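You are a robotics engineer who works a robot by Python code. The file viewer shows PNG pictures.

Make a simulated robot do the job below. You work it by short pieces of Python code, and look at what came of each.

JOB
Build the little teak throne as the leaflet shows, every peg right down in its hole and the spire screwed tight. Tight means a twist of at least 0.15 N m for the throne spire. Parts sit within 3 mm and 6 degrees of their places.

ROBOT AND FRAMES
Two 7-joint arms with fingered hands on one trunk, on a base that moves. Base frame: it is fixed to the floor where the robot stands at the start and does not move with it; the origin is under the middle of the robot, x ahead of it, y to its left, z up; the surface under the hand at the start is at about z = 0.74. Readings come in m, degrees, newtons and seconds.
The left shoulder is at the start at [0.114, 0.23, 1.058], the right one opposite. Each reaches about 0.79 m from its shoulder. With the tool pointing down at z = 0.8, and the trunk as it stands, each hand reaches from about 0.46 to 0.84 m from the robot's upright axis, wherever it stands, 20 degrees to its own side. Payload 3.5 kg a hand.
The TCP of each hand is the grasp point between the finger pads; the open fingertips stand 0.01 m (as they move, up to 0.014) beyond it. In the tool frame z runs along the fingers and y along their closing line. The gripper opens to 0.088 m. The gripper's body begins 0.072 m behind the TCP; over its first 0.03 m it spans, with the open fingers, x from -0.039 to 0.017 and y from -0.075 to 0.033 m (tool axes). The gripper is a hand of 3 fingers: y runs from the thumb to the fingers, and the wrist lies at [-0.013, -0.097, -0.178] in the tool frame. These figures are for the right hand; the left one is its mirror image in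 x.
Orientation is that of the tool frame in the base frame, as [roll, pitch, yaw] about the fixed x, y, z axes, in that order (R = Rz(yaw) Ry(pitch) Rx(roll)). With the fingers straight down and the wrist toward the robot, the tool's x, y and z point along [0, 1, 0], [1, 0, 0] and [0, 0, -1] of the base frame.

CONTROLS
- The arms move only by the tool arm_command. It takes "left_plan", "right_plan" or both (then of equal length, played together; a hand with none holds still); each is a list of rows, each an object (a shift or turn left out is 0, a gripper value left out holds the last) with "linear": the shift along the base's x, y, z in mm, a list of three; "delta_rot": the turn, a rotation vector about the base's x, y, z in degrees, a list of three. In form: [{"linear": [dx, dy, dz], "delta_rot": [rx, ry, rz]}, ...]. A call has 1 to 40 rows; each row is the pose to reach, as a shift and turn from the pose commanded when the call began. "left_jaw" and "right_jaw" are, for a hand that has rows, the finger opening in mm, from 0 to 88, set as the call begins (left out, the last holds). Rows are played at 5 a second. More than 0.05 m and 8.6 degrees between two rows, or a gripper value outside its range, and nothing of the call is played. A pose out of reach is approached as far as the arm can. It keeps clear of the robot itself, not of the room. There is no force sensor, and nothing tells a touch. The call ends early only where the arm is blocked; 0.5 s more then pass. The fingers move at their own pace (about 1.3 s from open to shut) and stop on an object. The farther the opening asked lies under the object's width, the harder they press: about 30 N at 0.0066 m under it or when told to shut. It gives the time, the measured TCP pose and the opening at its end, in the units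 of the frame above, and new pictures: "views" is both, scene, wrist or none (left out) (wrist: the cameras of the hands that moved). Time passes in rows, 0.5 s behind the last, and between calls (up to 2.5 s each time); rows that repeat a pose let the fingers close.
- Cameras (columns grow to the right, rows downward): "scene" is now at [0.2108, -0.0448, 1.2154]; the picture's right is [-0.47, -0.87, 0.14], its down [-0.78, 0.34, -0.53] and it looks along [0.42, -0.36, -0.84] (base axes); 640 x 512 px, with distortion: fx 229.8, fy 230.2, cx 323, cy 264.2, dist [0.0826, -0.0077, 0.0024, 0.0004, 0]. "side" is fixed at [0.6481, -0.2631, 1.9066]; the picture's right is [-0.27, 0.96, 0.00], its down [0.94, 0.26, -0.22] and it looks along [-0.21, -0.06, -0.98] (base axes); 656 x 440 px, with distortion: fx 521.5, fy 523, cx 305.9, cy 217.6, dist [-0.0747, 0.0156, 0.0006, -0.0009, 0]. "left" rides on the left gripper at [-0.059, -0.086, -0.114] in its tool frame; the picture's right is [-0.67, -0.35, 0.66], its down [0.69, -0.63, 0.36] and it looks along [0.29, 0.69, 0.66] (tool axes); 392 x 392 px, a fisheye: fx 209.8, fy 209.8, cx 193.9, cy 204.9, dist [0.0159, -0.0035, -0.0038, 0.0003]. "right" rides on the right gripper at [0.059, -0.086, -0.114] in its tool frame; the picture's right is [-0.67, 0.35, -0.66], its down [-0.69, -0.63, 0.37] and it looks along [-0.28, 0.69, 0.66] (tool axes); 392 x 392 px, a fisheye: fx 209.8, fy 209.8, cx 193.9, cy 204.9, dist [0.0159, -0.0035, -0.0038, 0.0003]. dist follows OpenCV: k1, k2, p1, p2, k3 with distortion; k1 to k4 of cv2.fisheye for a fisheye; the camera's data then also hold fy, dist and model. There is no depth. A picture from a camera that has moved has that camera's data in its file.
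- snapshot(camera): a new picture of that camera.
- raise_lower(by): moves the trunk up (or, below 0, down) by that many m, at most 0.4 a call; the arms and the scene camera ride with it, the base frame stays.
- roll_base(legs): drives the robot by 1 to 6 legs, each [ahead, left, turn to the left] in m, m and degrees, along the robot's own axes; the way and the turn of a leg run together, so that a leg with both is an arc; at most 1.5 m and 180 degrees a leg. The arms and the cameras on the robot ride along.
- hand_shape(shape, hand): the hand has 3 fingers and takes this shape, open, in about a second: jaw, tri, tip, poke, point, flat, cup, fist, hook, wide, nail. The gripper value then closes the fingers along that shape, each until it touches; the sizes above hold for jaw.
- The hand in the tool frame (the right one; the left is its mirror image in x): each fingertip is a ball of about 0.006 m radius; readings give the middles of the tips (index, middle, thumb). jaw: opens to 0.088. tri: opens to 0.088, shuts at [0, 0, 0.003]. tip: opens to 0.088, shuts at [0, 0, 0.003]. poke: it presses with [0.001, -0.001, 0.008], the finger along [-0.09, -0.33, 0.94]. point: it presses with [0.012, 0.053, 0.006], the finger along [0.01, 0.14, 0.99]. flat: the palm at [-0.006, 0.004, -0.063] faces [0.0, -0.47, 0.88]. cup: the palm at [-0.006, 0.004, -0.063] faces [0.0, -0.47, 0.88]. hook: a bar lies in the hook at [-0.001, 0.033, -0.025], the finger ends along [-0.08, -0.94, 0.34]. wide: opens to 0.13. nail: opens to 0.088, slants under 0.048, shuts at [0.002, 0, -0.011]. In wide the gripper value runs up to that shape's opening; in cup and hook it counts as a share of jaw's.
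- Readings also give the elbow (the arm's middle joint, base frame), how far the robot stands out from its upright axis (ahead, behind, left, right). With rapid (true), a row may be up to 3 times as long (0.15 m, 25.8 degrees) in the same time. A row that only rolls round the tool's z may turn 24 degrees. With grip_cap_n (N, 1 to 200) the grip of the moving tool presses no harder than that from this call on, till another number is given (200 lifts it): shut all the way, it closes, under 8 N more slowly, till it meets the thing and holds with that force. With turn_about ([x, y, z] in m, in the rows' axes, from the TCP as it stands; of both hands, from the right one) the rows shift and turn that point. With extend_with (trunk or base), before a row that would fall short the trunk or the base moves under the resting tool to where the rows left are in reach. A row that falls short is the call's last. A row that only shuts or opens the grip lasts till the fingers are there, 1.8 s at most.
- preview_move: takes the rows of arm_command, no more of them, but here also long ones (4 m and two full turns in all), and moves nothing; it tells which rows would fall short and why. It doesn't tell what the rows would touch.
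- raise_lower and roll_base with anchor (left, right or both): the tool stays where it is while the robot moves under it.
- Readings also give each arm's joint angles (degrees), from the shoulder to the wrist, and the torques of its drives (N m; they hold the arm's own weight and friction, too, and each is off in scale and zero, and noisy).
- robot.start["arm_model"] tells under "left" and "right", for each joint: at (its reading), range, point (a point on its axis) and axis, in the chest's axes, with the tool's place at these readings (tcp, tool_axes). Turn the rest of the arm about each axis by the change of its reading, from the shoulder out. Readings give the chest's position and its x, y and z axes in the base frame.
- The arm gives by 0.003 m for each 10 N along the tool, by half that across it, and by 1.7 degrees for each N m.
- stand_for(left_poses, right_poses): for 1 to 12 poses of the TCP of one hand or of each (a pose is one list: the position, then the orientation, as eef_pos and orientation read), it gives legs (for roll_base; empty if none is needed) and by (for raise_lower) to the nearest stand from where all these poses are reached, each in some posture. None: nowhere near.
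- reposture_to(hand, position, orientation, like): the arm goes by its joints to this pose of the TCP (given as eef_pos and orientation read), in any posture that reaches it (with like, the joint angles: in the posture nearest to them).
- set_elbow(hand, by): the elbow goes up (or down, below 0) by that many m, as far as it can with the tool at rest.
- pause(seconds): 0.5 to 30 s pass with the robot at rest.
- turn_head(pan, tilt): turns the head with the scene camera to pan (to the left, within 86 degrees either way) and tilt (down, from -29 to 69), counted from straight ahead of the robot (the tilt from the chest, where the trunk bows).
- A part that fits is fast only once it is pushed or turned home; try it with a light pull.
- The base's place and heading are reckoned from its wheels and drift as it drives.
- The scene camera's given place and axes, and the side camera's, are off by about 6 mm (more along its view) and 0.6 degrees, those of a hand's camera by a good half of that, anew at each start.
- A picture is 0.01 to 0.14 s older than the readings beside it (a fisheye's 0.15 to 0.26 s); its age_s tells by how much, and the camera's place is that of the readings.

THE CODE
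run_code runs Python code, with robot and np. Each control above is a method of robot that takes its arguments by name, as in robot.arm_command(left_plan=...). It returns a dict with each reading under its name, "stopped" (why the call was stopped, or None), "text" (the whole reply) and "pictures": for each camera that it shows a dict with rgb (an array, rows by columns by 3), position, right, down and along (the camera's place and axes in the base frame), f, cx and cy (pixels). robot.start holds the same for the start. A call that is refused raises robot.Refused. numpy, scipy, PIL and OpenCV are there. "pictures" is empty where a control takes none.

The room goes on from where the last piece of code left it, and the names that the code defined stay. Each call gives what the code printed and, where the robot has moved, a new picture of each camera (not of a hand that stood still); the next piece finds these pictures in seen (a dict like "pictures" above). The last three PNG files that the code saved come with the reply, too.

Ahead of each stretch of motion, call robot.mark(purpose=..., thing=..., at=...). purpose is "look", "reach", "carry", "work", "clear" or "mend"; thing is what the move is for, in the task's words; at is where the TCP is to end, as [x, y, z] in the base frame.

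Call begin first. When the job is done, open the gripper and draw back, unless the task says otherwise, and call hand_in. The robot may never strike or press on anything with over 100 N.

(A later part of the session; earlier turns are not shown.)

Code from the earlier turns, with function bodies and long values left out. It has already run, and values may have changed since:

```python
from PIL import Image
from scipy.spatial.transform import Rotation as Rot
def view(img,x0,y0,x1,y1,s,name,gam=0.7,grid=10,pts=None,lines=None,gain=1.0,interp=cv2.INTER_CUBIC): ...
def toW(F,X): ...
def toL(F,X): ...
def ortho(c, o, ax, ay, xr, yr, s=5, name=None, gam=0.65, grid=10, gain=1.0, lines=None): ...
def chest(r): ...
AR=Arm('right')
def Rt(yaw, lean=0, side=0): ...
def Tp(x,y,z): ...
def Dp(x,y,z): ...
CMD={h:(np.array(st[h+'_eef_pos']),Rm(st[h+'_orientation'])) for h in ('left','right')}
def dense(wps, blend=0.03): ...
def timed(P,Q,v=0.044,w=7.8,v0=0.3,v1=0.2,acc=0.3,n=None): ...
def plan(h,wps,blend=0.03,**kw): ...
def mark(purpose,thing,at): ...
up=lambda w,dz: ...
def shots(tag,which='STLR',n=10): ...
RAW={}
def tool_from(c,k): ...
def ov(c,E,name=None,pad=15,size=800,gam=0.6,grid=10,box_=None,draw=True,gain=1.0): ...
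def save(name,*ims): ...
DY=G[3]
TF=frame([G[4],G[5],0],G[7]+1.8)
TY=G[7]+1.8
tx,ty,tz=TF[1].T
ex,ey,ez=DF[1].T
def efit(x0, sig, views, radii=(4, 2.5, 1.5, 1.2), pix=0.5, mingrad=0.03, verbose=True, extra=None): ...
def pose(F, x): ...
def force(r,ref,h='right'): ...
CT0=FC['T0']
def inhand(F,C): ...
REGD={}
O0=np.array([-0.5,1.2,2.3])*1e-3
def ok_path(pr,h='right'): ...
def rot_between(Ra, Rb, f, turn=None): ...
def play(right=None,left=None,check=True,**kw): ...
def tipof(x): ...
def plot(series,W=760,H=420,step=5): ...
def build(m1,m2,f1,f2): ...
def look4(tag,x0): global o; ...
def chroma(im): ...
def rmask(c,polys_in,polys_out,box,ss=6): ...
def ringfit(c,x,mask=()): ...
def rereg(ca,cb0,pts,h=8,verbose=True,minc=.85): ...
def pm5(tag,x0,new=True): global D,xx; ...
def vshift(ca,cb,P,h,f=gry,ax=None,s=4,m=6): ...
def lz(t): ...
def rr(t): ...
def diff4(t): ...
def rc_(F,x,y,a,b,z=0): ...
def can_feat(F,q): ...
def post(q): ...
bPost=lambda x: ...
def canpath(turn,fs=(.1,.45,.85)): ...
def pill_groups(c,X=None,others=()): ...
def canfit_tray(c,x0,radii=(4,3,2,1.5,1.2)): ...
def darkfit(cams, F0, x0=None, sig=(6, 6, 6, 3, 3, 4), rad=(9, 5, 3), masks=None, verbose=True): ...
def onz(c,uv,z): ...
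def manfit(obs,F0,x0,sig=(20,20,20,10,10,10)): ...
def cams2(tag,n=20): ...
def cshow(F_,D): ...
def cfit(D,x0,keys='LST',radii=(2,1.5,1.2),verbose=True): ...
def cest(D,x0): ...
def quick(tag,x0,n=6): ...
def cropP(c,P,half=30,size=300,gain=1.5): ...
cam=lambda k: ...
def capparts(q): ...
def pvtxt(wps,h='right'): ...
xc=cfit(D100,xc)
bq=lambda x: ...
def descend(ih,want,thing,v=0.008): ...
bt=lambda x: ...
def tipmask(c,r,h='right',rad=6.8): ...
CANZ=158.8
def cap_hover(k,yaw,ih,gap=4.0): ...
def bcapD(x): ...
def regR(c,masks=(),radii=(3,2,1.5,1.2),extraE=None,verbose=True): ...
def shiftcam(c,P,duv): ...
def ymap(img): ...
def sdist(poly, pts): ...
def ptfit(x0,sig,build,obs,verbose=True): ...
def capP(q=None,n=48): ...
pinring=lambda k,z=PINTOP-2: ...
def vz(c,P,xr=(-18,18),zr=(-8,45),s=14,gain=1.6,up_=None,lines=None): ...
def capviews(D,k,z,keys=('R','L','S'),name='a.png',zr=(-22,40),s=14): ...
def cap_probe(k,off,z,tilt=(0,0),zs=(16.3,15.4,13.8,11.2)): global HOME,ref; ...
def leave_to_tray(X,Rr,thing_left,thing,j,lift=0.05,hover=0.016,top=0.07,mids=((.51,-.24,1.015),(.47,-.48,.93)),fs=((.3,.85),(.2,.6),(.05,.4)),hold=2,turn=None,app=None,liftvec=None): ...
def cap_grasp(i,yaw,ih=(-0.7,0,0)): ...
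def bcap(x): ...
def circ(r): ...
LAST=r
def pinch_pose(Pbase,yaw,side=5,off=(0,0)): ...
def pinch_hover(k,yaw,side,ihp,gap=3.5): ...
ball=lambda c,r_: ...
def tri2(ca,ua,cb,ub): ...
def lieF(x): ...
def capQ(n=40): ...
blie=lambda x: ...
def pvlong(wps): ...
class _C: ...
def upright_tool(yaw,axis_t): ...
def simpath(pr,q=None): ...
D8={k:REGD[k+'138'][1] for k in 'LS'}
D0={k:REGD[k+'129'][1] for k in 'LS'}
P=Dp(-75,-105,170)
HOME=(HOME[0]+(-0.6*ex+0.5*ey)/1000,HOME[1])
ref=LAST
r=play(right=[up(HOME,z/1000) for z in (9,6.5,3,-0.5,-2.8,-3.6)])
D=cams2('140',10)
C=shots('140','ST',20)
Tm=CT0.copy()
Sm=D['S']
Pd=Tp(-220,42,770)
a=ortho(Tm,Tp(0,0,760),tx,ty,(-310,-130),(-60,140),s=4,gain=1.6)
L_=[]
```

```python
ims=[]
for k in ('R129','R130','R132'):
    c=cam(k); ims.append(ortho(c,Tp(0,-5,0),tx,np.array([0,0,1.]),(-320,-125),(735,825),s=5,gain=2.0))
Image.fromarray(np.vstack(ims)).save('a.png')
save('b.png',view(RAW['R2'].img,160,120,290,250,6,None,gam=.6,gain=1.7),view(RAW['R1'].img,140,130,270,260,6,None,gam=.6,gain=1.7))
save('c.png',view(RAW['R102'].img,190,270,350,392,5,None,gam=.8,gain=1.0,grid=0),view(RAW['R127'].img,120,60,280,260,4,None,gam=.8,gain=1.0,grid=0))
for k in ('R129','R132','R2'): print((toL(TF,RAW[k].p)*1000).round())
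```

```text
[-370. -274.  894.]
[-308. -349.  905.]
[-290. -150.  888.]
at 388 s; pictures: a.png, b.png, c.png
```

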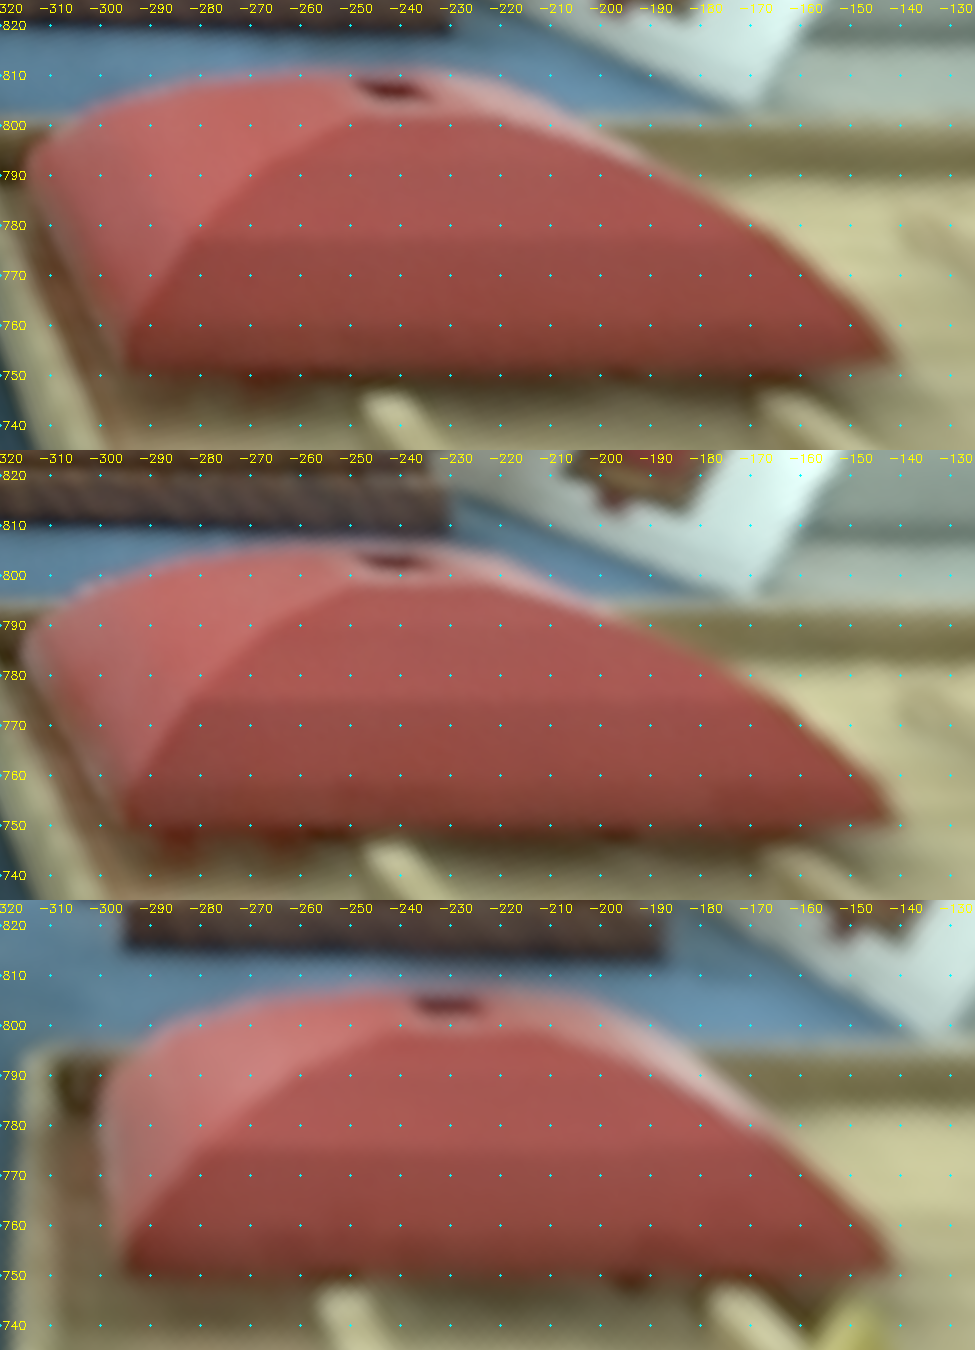

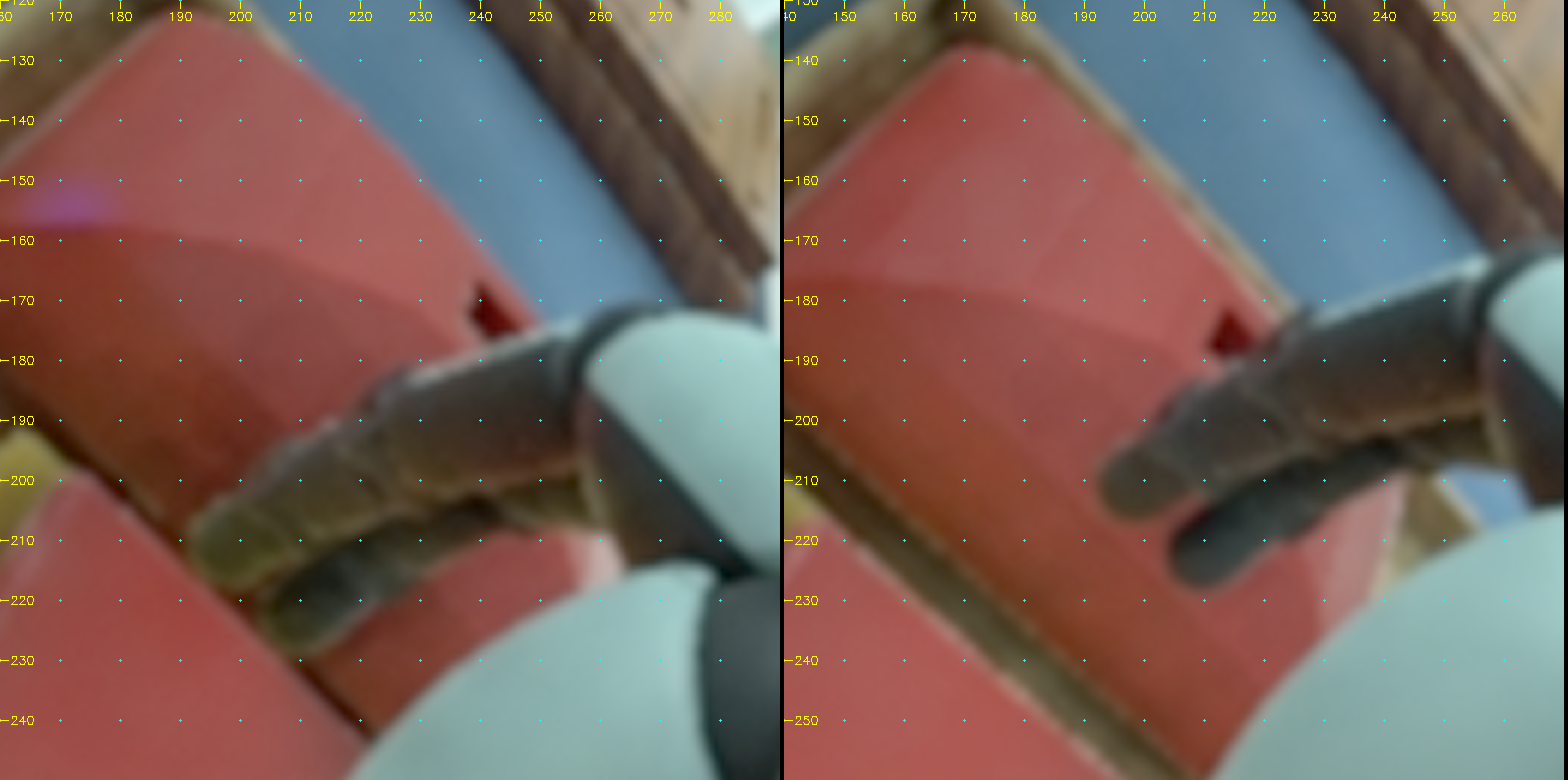

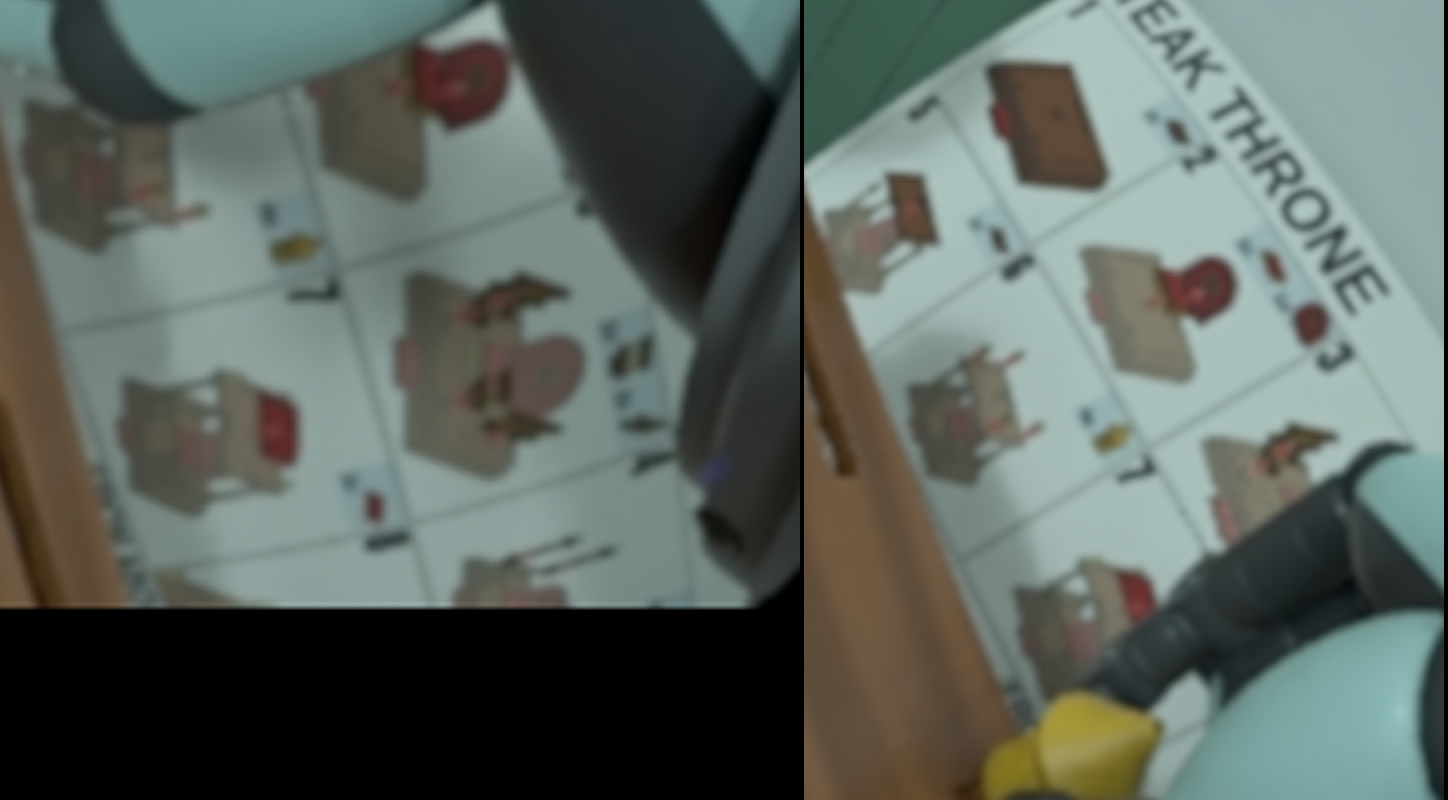

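```python
def rectz(F,a,b,z): return toW(F,np.array([[a,b,z],[-a,b,z],[-a,-b,z],[a,-b,z],[a,b,z]])/1000)
DQ=np.array([76.5,48.5,63,40,17,40.5,26,30,16,16,36,7.7])
def dome_levels(q): return [(q[0],q[1],0),(q[2],q[3],q[4]),(q[5],q[6],q[7]),(q[8],q[9],q[10])]
def dome_pts(q): return np.array([[sa*a,sb*b,z] for a,b,z in dome_levels(q) for sa in(1,-1) for sb in(1,-1)])
def dome_edges(F,q,c,topo=None):
    # visible creases + silhouette of the convex dome as seen from c; topo freezes the choice
    Lv=dome_levels(q); sg=[(1,1),(-1,1),(-1,-1),(1,-1)]
    V=np.array([[[s[0]*a,s[1]*b,z] for s in sg] for a,b,z in Lv]); cl=toL(F,c.p)*1000
    if topo is None:
        vis=np.zeros((3,4),bool)
        for l in range(3):
            for i in range(4):
                n=np.cross(V[l,(i+1)%4]-V[l,i],V[l+1,i]-V[l,i]); vis[l,i]=n@(cl-V[l,i])>0
        top=cl[2]>Lv[3][2]; topo=[]
        for i in range(4):
            j=(i+1)%4
            if vis[0,i]: topo.append(((0,i),(0,j)))
            for l in (1,2):
                if vis[l-1,i] or vis[l,i]: topo.append(((l,i),(l,j)))
            if vis[2,i] or top: topo.append(((3,i),(3,j)))
            for l in range(3):
                if vis[l,i] or vis[l,(i-1)%4]: topo.append(((l,i),(l+1,i)))
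    E=[toW(F,np.array([V[a],V[b]])/1000) for a,b in topo]+[rectz(F,q[11],q[11],q[10])]
    return E,topo
def domeT(x): return pose((Tp(0,0,0),TF[1]),np.r_[x[:3],0,0,x[3]])
HO=np.array([[188,205],[200,195],[255,168],[392,225],[392,392],[150,392],[150,300],[205,265],[215,238],[200,232]],float)
views=[(Tm,[]),(Sm,[])]+[(cam(k),[HO]) for k in ('R129','R130','R132','R1','R2')]
x0=np.r_[-221,41.5,751,0,DQ,np.zeros(3*(len(views)-1))]
def mk(i,c):
    topo=dome_edges(domeT(x0),DQ,c)[1]
    def fn(x):
        F=domeT(x[:4]); 
        if i>0: F=(F[0]+x[16+3*(i-1):19+3*(i-1)]/1000,F[1])
        return c,dome_edges(F,x[4:16],c,topo)[0]
    return fn
fns=[mk(i,c) for i,(c,_) in enumerate(views)]
xd=efit(x0,np.r_[3,3,2,2,2,2,4,4,5,4,4,4,3,3,3,1,[1.5]*(3*(len(views)-1))],[(f,m) for f,(c,m) in zip(fns,views)],radii=(3,2,1.5,1.2),mingrad=.008)
ims=[ov(*f(xd),size=520,gain=1.7,pad=5,grid=0) for f in fns]
Image.fromarray(np.vstack([np.hstack(ims[:3]),np.hstack(ims[4:7])])).save('a.png')
```

```text
fit [-220.56   41.9   753.34    0.27   78.73   50.2    61.89   40.77   20.49   35.69   25.37   32.79   14.82   15.89   36.73    6.68    0.39   -0.72    1.36    0.67   -0.27    1.22    0.07   -0.75
   -0.65    0.48   -0.74   -0.23    0.06   -0.27    0.63    0.35   -0.13   -0.83] 
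 sd [0.27 0.21 0.66 0.12 0.2  0.28 0.34 0.32 0.39 0.6  0.36 0.34 0.53 0.3  0.3  0.22 0.48 0.8  1.06 0.78 0.84 0.66 0.76 0.83 0.65 0.66 1.07 0.67 0.5  0.76 0.83 0.51 0.78 0.71] [(381, 0.33), (302, 0.27), (280, 0.36), (253, 0.33), (219, 0.35), (205, 0.27), (200, 0.31)]
at 388 s; pictures: a.png
```

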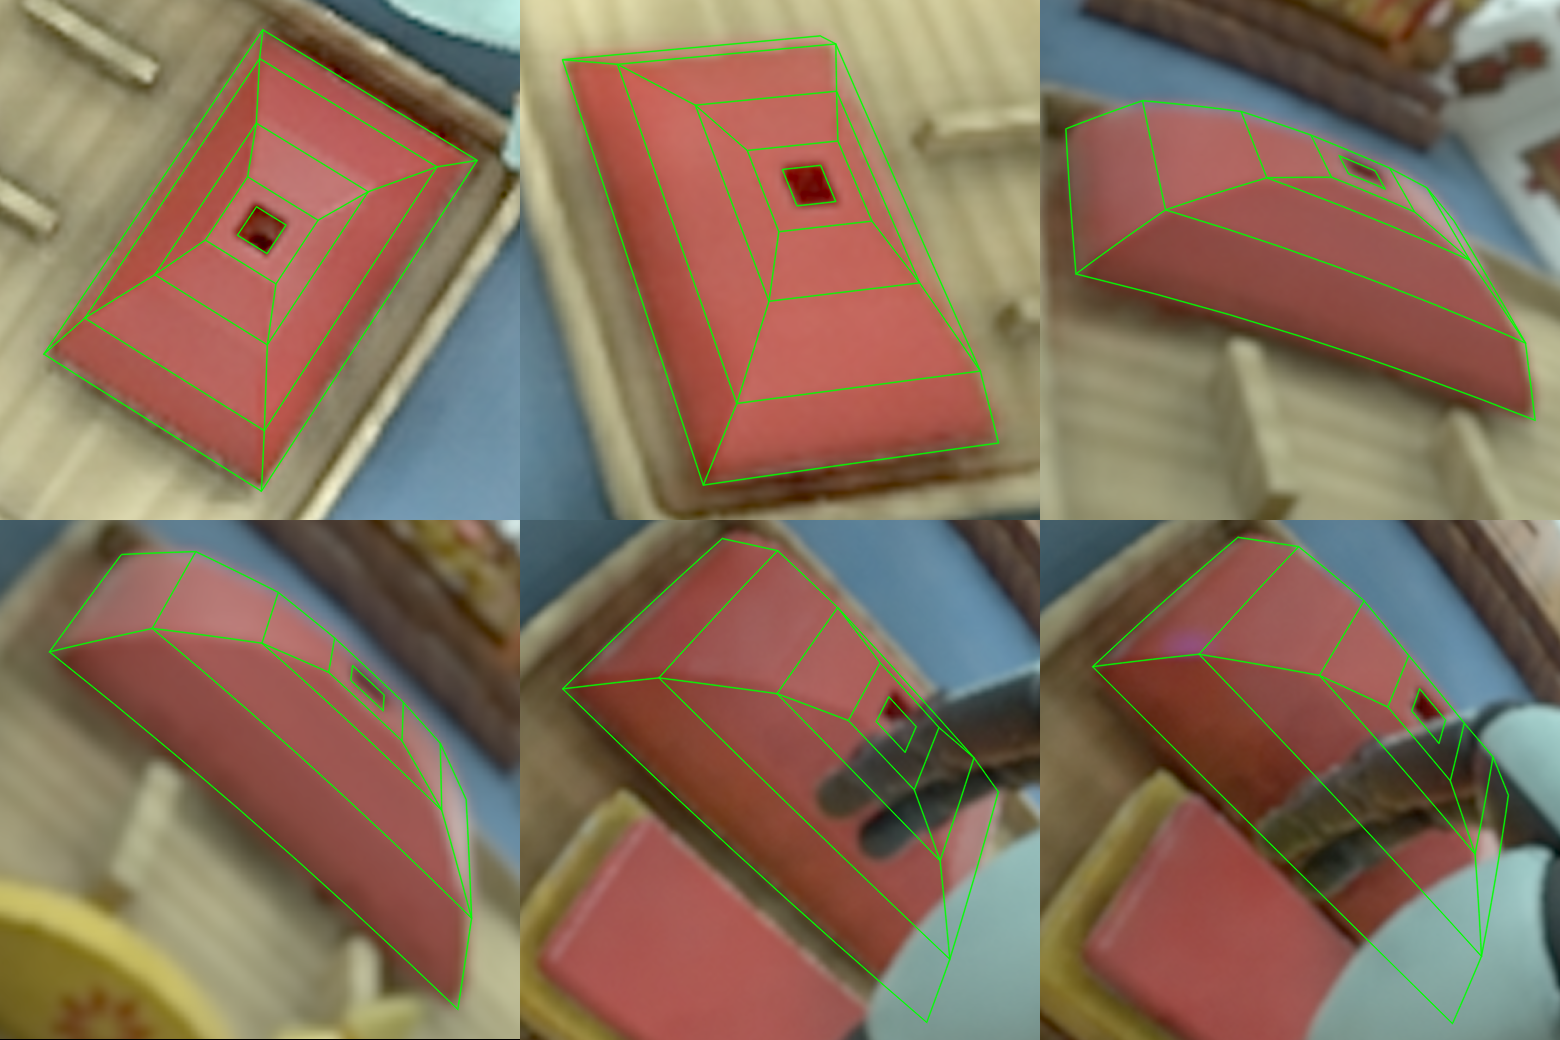

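```python
DQ=xd[4:16].copy(); DQ[11]=7.4; xdome=xd[:4].copy()
c0=CMD['right']; back=-c0[1][:,2]*[1,1,0]; back/=np.linalg.norm(back)
w=(c0[0]+back*.06+[0,0,.075],Rt(40,0,22)); mark('clear','gold cap',w[0])
pr=[c0]*2+timed(*dense([c0,(c0[0]+back*.012+[0,0,.03],c0[1]),w],.015),v0=.4,v1=.5)
r=play(right=pr,rj=32)
r=robot.hand_shape(shape='wide',hand='right'); LAST=r
print((np.array(r['right_fingertips'])*1000).round(1).tolist(),r['right_gripper_width'],r['right_eef_pos'])
D=cams2('141',14)
xc1=cfit(D,xc)
save('a.png',vz(D['L'],Dp(-75,-105,CANZ),zr=(-15,42),s=12),vz(D['S'],Dp(-75,-105,CANZ),zr=(-15,42),s=12),view(D['R'].img,120,140,320,340,3.4,None,gam=.6,gain=1.6))
```

```text
t=391.1 right pos [ 0.4162 -0.1351  1.0254] err [-1.4  1.8  2.3] rot [-0.09 -0.2   0.26] w 31.6 tq [6.9, 3.87, 5.07, -3.19, 0.04, 0.4, -0.02] stop None
[[5.2, 70.5, -11.4], [-10.7, 68.1, -10.4], [-1.0, -70.1, -10.6]] 0.1271 [0.4158, -0.1348, 1.0255]
L 15 [ 0.35 -0.1  -0.6  -0.17 -0.19 -0.08] 0.05
S 11 [-0.77  0.66  0.17 -0.02 -0.05 -0.  ] 0.1
LST [  0.25   0.41 158.89  -0.14   0.06  -0.11] holes-pins [[-0.6, 0.4, -23.4], [-0.2, 0.4, -23.6], [-0.6, 0.1, -23.0], [-0.2, 0.1, -23.2]]
elev 19.9 dist 0.418 right(dais) [-1.    0.04  0.  ]
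elev 57.2 dist 0.331 right(dais) [ 0.18 -0.98  0.  ]
at 392 s; pictures: scene, right, side, a.png
```

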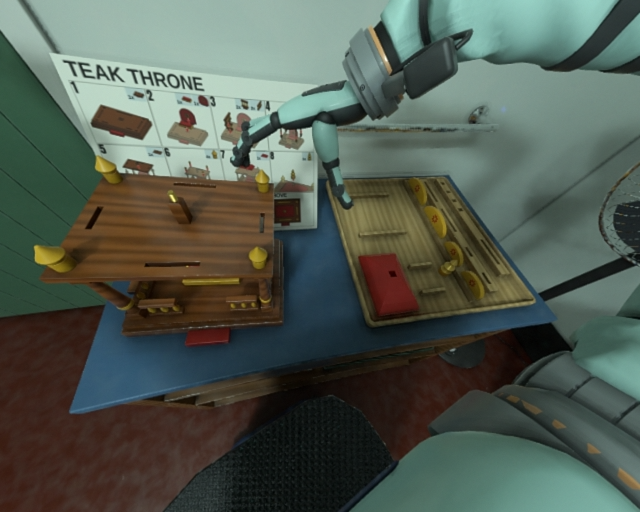

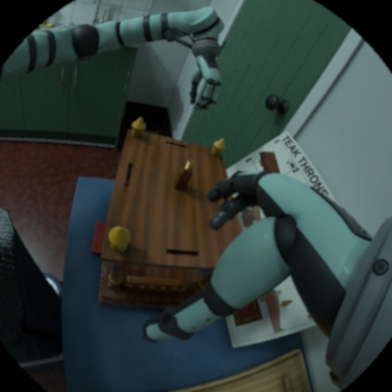

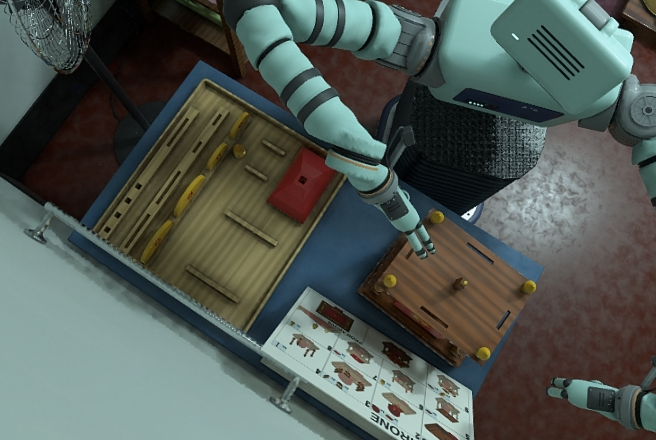

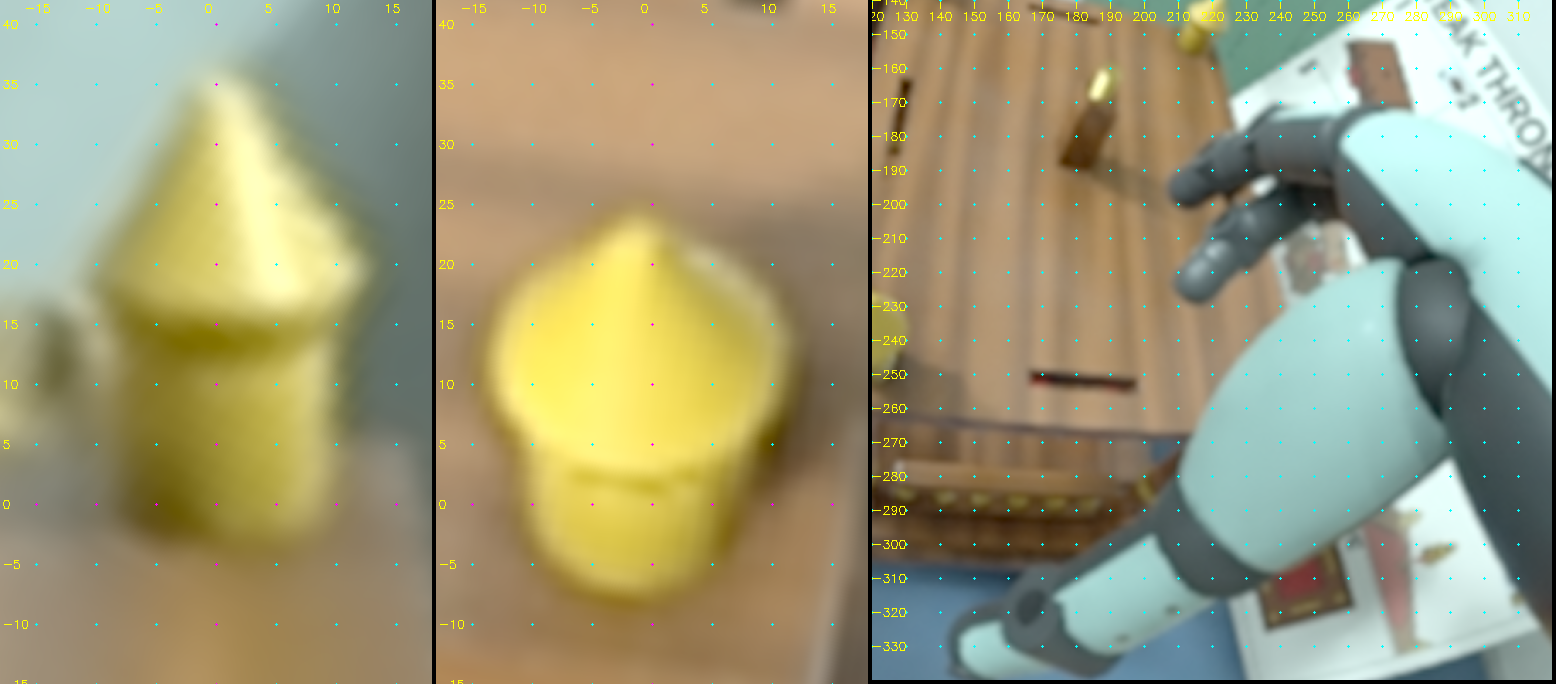

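```python
Fd=domeT(xdome); Rd=Rt(TY+90+xdome[3]); Xd=Fd[0]-Rd@np.array([-1.5,1.5,-4])/1000
c0=CMD['right']; g=(Xd-O0,Rd)
pr=plan('right',[(np.array([.39,-.26,.99]),rot_between(c0[1],Rd,.6)),up(g,.09),up(g,.036)],[.06,.03],v0=.5,v1=.1)
print(ok_path(pr+[up(g,0)])); print(simpath(pr)[::3].round(2))
Rpl=Rt(DY); tp=(Dp(0,0,CANZ+55),Rpl)
for f in ((.3,.75),(.5,.9),(.1,.5)):
    print(f,pvtxt(pr[3::3]+[g,up(g,.12),(np.array([.42,-.30,1.0]),rot_between(Rd,Rpl,f[0])),(np.array([.47,-.14,1.03]),rot_between(Rd,Rpl,f[1])),up(tp,.03),tp,up(tp,-.055)])[:200])
```

```text
(True, 'every row is in reach')
[[  0.41  -0.15   1.02   0.19  -0.48   1.18 -24.95 123.39  61.74 120.9  150.46 -55.21  24.11   0.  ]
 [  0.39  -0.26   0.98   0.13  -0.52   1.12 -27.97 105.75  60.52 122.73 153.26 -71.48  -1.32   0.01]
 [  0.35  -0.33   0.88   0.07  -0.54   1.06 -33.08  89.91  49.96 126.92 144.26 -73.52 -26.44   0.02]
 [  0.34  -0.36   0.8    0.05  -0.54   1.03 -31.98  84.88  34.94 125.39 135.26 -67.71 -42.36   0.01]]
(0.3, 0.75) right hand would fall short: row 8, 9, 10 (row 8: joint 2 at its end (1 is at the shoulder); short by 0.109 m and 20.0 degrees; another posture of the arm reaches the last pose; with extend_with the r
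(0.5, 0.9) right hand would fall short: row 8, 9, 10 (row 8: joint 2 at its end (1 is at the shoulder); short by 0.129 m and 9.0 degrees; another posture of the arm reaches the last pose; with extend_with the ro
(0.1, 0.5) right hand would fall short: row 8, 9, 10 (row 8: joint 2 at its end (1 is at the shoulder); short by 0.092 m and 33.0 degrees; another posture of the arm reaches the last pose; with extend_with the r
at 392 s; pictures: scene, side
```

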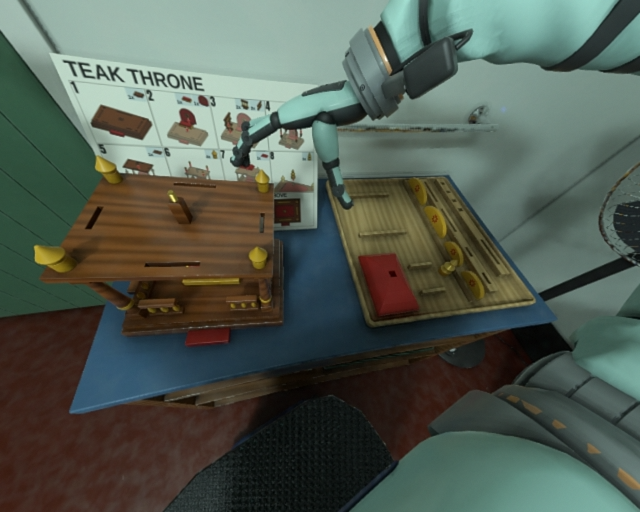

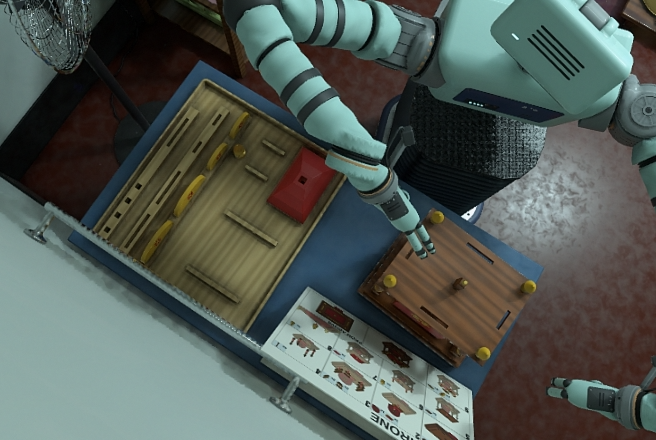

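```python
ch=chest(LAST); q0=np.array(LAST['right_joint angles']); print(q0)
def jpath(qa,qb,n=11):
    out=[]
    for t in np.linspace(0,1,n):
        q=qa+(qb-qa)*t; x_,R_,P,A=AR.fk(q,ch); out.append(np.r_[x_,P[3],np.degrees(np.arccos(-R_[2,2]))])
    return np.array(out)
for zt in (.90,):
  for g0 in ([100,95,-100,120,110,-50,-20],[60,80,-60,120,130,-60,-30],[130,80,-120,120,120,-50,-20]):
    qb,e=AR.ik(np.r_[Xd[:2],zt],Rd,g0,ch); print(qb.round(0),round(e,4)); print(jpath(q0,qb,7).round(3))
```

```text
[-23.3 126.   62.  120.9 150.  -53.4  29.4]
[105. 132. -96. 131. 156. -71. -47.] 0.0
[[ 0.413 -0.135  1.029  0.198 -0.472  1.189 21.867]
 [ 0.417 -0.188  0.999  0.176 -0.47   1.205 11.434]
 [ 0.415 -0.249  0.982  0.147 -0.472  1.213  8.95 ]
 [ 0.403 -0.305  0.971  0.114 -0.479  1.21  11.   ]
 [ 0.382 -0.347  0.955  0.083 -0.489  1.194 10.854]
 [ 0.359 -0.364  0.931  0.058 -0.501  1.166  7.095]
 [ 0.337 -0.354  0.9    0.045 -0.513  1.127  0.004]]
[ 87. 132. -82. 131. 161. -65. -55.] 0.0
[[ 0.413 -0.135  1.029  0.198 -0.472  1.189 21.867]
 [ 0.415 -0.182  0.995  0.18  -0.47   1.204 12.684]
 [ 0.412 -0.236  0.974  0.156 -0.471  1.212  9.601]
 [ 0.401 -0.288  0.96   0.128 -0.476  1.213 10.548]
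 [ 0.383 -0.329  0.945  0.098 -0.483  1.205 10.248]
 [ 0.36  -0.353  0.925  0.071 -0.493  1.185  6.805]
 [ 0.337 -0.354  0.9    0.049 -0.503  1.157  0.002]]
[ 134.  135. -117.  130.  149.  -82.  -34.] 0.0
[[ 0.413 -0.135  1.029  0.198 -0.472  1.189 21.867]
 [ 0.42  -0.198  1.005  0.17  -0.468  1.21   9.453]
 [ 0.417 -0.272  1.     0.131 -0.472  1.218  9.89 ]
 [ 0.4   -0.338  0.996  0.089 -0.481  1.207 13.43 ]
 [ 0.374 -0.381  0.977  0.053 -0.496  1.175 12.56 ]
 [ 0.351 -0.387  0.941  0.035 -0.511  1.126  7.519]
 [ 0.337 -0.354  0.9    0.042 -0.522  1.07   0.   ]]
at 392 s; pictures: none, as the robot has not moved
```

```python
def euler(Rr): return Rot.from_matrix(Rr).as_euler('xyz',degrees=True).tolist()
Pt=np.r_[Xd[:2]-O0[:2],.915]; qb,e=AR.ik(Pt,Rd,[105,125,-100,130,150,-70,-44],ch); print(qb.round(0),jpath(q0,qb,7).round(3))
mark('reach','red dome',Xd+[0,0,.036])
r=robot.reposture_to(hand='right',position=Pt.tolist(),orientation=euler(Rd),like=qb.round(1).tolist()); LAST=r
print(r['stopped'],r['right_eef_pos'],r['right_orientation'],r['right_joint angles'],r['right_elbow'],r['time'])
CMD['right']=(Pt,Rd)
c0=CMD['right']
pr=plan('right',[up(g,.036)],v0=.5,v1=.12)
for f in ((.3,.75),(.5,.9),(.1,.5)):
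    print(f,pvtxt([g,up(g,.12),(np.array([.42,-.30,1.0]),rot_between(Rd,Rpl,f[0])),(np.array([.47,-.14,1.03]),rot_between(Rd,Rpl,f[1])),up(tp,.03),tp,up(tp,-.055)])[:200])
```

```text
[108. 133. -95. 130. 157. -75. -43.] [[ 0.413 -0.135  1.029  0.198 -0.472  1.189 21.867]
 [ 0.416 -0.188  1.002  0.176 -0.47   1.206 11.265]
 [ 0.414 -0.249  0.989  0.145 -0.472  1.215  9.032]
 [ 0.402 -0.306  0.981  0.111 -0.479  1.211 11.267]
 [ 0.381 -0.347  0.968  0.078 -0.489  1.193 11.07 ]
 [ 0.358 -0.365  0.945  0.054 -0.502  1.162  7.176]
 [ 0.338 -0.355  0.915  0.042 -0.514  1.122  0.006]]
None [0.3379, -0.3545, 0.9153] [-179.9, 0.0, 162.8] [104.4, 132.9, -92.0, 130.5, 157.9, -73.7, -44.7] [0.0366, -0.5116, 1.1297] 395.9
(0.3, 0.75) every row is in reach
(0.5, 0.9) every row is in reach
(0.1, 0.5) every row is in reach
at 396 s; pictures: scene, right, side
```

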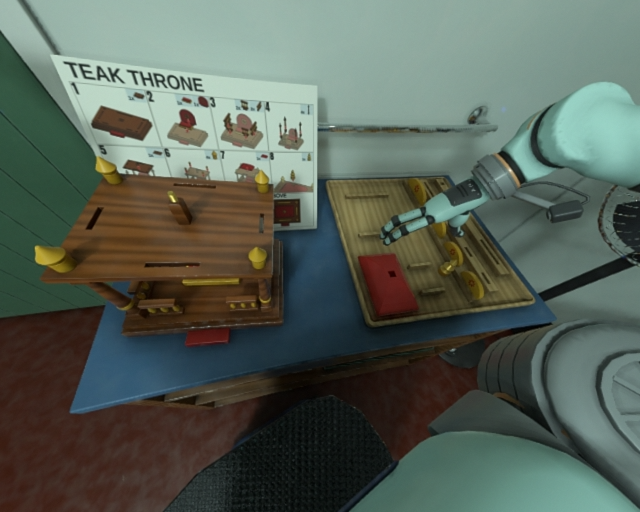

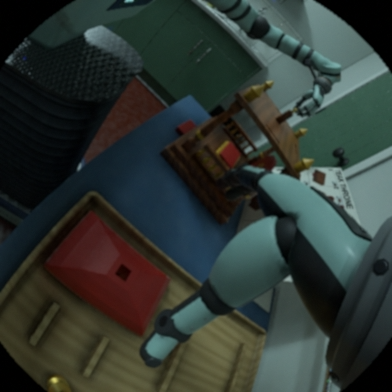

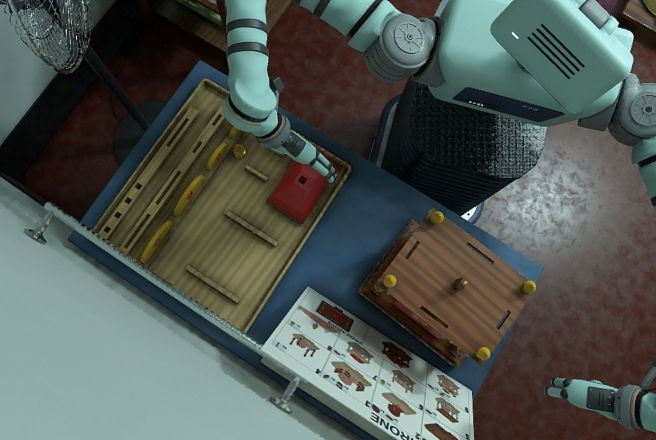

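```python
C=shots('142','RST',20)
HW=np.array([[135,345],[160,305],[208,280],[225,240],[262,214],[222,195],[225,165],[270,165],[392,225],[392,392],[140,392]],float)
def dome_fit(x0,views,F=None,sig=(3,3,2,1,1,2),q=None,radii=(2.5,1.8,1.2),verbose=True,mingrad=.01):
    F=F or (Tp(0,0,0),TF[1]); q=DQ if q is None else q
    def mk(c):
        topo=dome_edges(pose(F,x0),q,c)[1]; return lambda x:(c,dome_edges(pose(F,x),q,c,topo)[0])
    return efit(x0,sig,[(mk(c),m) for c,m in views],radii=radii,mingrad=mingrad,verbose=verbose)
x0=np.r_[xdome[:3],0,0,xdome[3]]
topo=dome_edges(domeT(xdome),DQ,C['R'])[1]
xx=efit(np.r_[xdome,DQ],np.r_[3,3,1,2,[.6]*12],[((lambda x:(C['R'],dome_edges(domeT(x[:4]),x[4:],C['R'],topo)[0])),[HW])],radii=(3,2,1.5,1.2),mingrad=.008)
save('a.png',ov(C['R'],dome_edges(domeT(xx[:4]),xx[4:],C['R'])[0],size=780,gain=1.8,pad=8),ov(C['R'],dome_edges(domeT(xx[:4]),xx[4:],C['R'])[0],size=780,gain=1.8,pad=8,draw=False))
mark('reach','red dome',Xd+[0,0,.036]); r=play(right=pr,rj=108); print((np.array(r['right_fingertips'])*1000).round(1).tolist(),r['right_joint angles'])
C=shots('143','RST',20); p,Rr=tool_from(C['R'].nom,'R')
dl=dome_levels(DQ); prof=np.array([(-b,z) for a,b,z in dl]+[(b,z) for a,b,z in dl[::-1]]+[(-dl[0][1],0)])
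tz=np.array(r['right_fingertips'])[:,2].mean()*1000
save('b.png',ortho(C['S'],p,Rr[:,1],-Rr[:,2],(-80,80),(-30,90),s=6,gain=1.6,lines=[prof+[0,-tz]]),view(C['R'].img,60,140,300,380,3,None,gam=.6,gain=1.7))
d=Rr.T@(p-C['S'].p); print(d/np.linalg.norm(d))
```

```text
fit [-219.25   41.39  753.92    0.7    79.12   50.47   62.35   40.91   21.04   35.82   24.53   32.61   15.33   15.76   36.26    7.21] 
 sd [0.25 0.32 0.82 0.2  0.33 0.36 0.38 0.37 0.54 0.53 0.35 0.55 0.35 0.35 0.47 0.13] [(548, 0.29)]
t=397.8 right pos [ 0.3368 -0.3557  0.7846] err [-1.  -0.7  1.6] rot [-0.1   0.03  0.09] w 108.8 tq [2.92, 3.3, 4.59, 0.11, 0.08, 0.14, 0.02] stop None
[[4.4, 59.6, -2.6], [-8.7, 59.1, -1.9], [0.4, -59.6, -3.6]] [96.5, 122.3, -113.0, 129.3, 144.1, -44.9, -68.3]
[-0.383  -0.4782  0.7903]
at 398 s; pictures: scene, right, side, a.png, b.png
```

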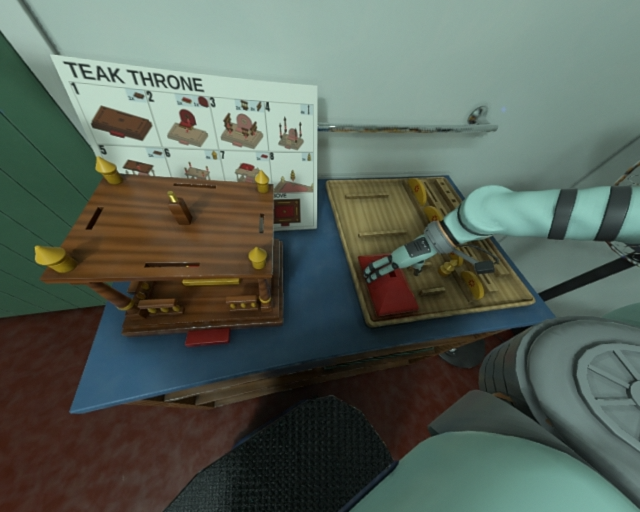

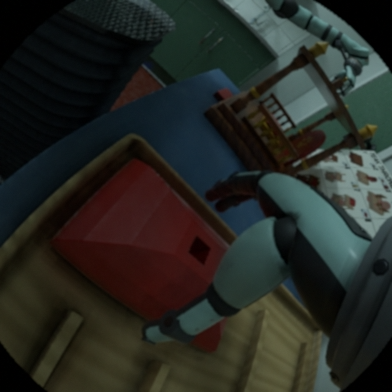

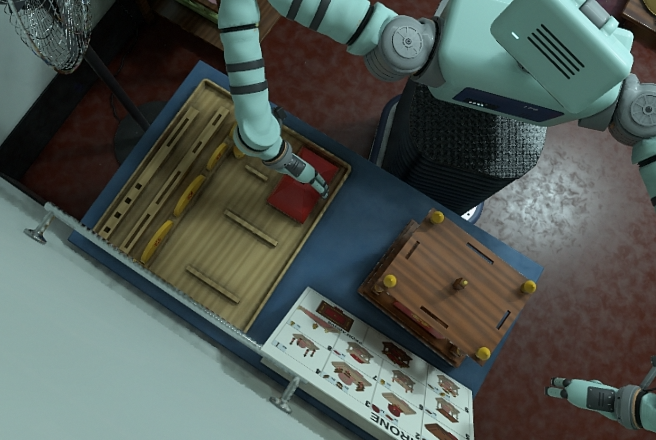

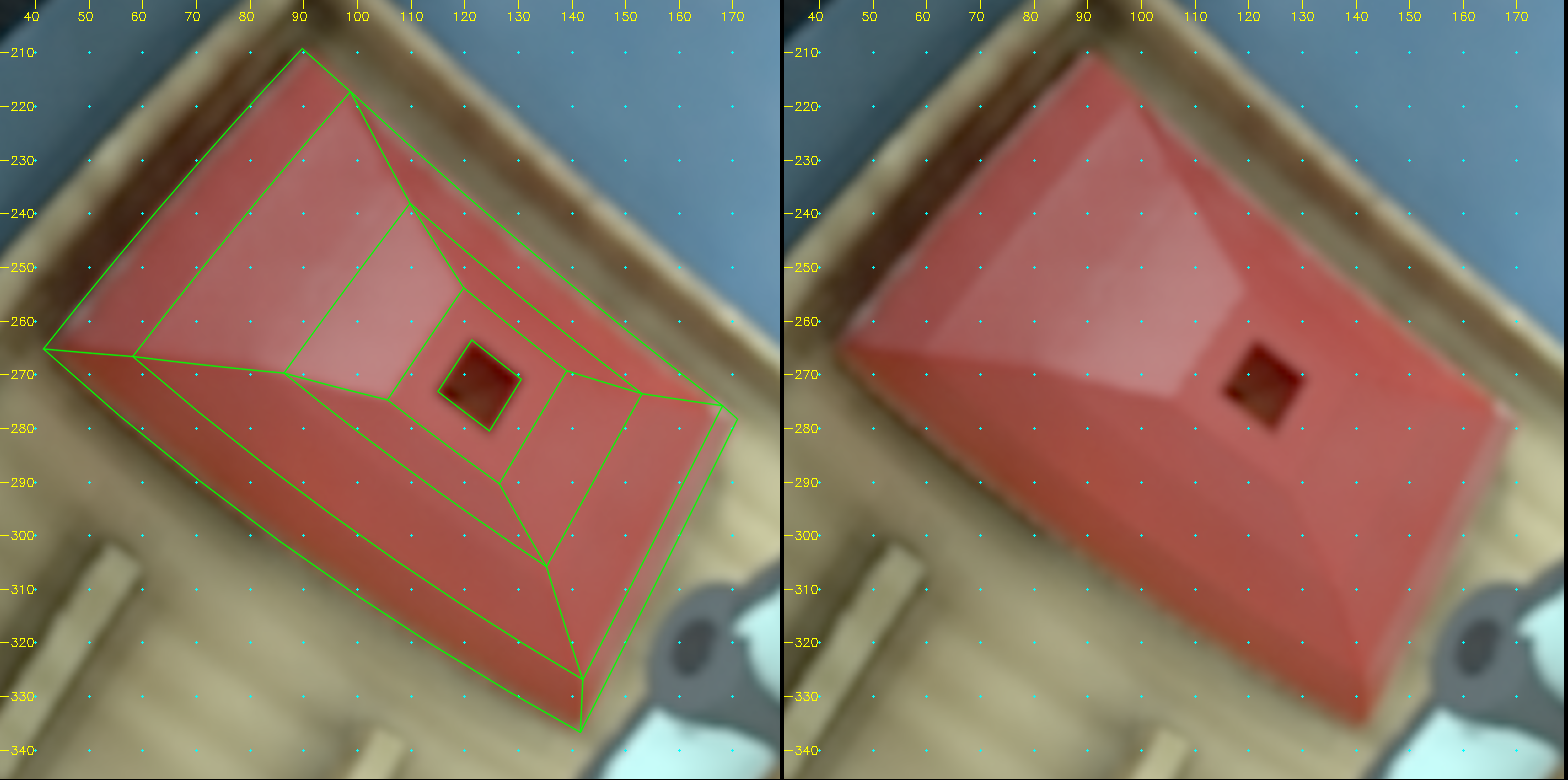

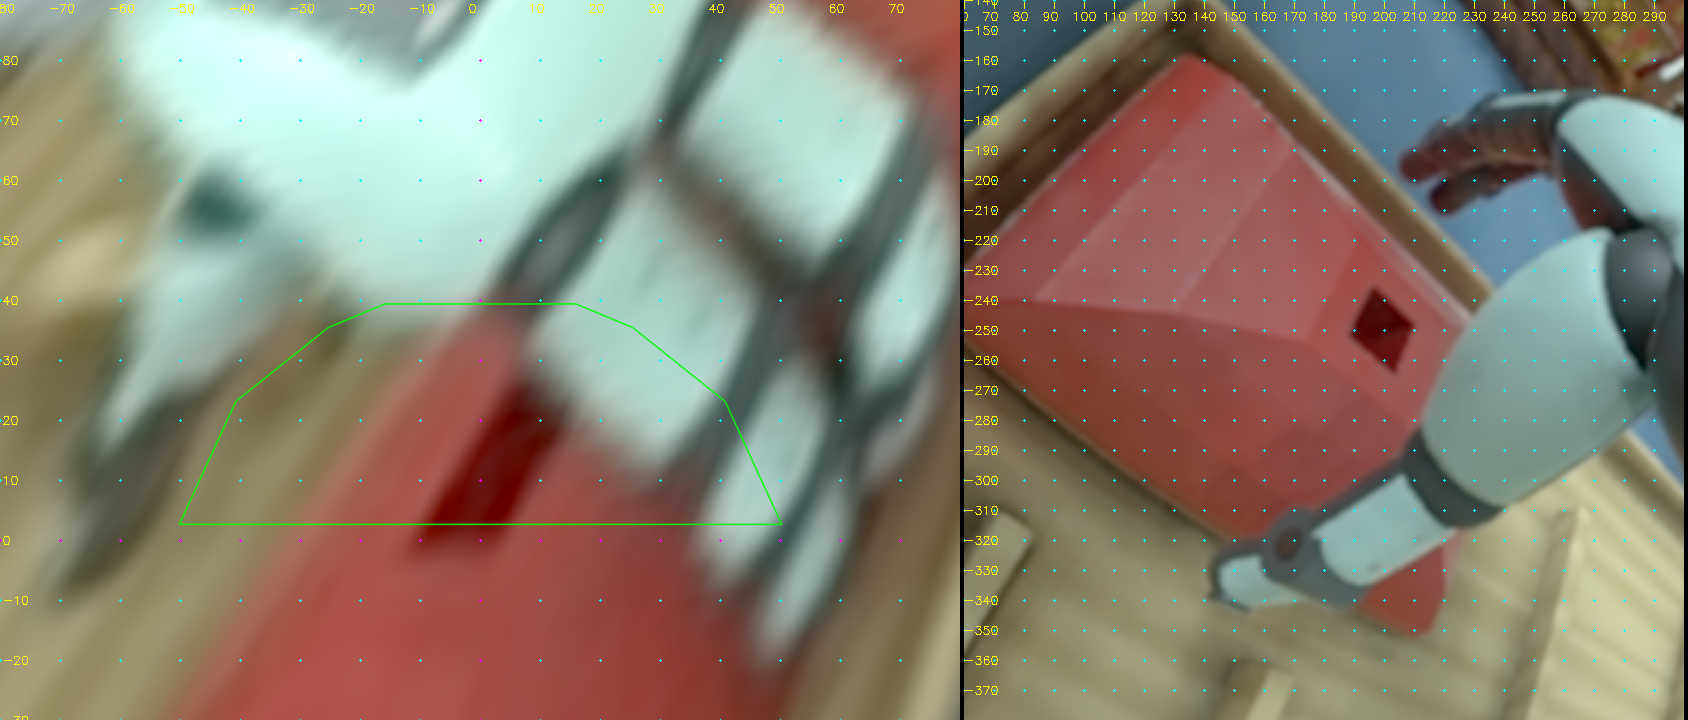

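```python
ims=[]
for t,tz_ in (('141',-10.7),('120',2.0)):
    cR=RAW['R'+t]; p_,R_=tool_from(cR,'R'); c=REGD['S'+t][1] if 'S'+t in REGD else cam('S'+t)
    d=R_.T@(p_-c.p); print((d/np.linalg.norm(d)).round(2))
    ims.append(ortho(c,p_,R_[:,1],-R_[:,2],(-85,85),(-20,100),s=4.6,gain=1.6,lines=[prof+[0,3.0]]))
save('a.png',*ims)
xh=dome_fit(np.r_[xx[:3],0,0,xx[3]],[(C['R'],[HW+[0,-8]])],sig=(3,3,2,.3,.3,1))
Fd=pose((Tp(0,0,0),TF[1]),xh); ih=inhand(Fd,C); print((ih[0]*1000).round(1),ih[1].round(3))
save('b.png',ov(C['R'],dome_edges(Fd,DQ,C['R'])[0],size=900,gain=1.8,pad=8))
```

```text
[-0.88  0.32  0.35]
[-0.73  0.42  0.54]
fit [-218.93   42.73  753.8    -0.36    0.26   -0.04] 
 sd [0.13 0.28 0.31 0.19 0.22 0.15] [(522, 0.41)]
[-3.4  2.9 29. ] [[-1.    -0.007 -0.005]
 [-0.007  1.     0.007]
 [ 0.005  0.007 -1.   ]]
at 398 s; pictures: a.png, b.png
```

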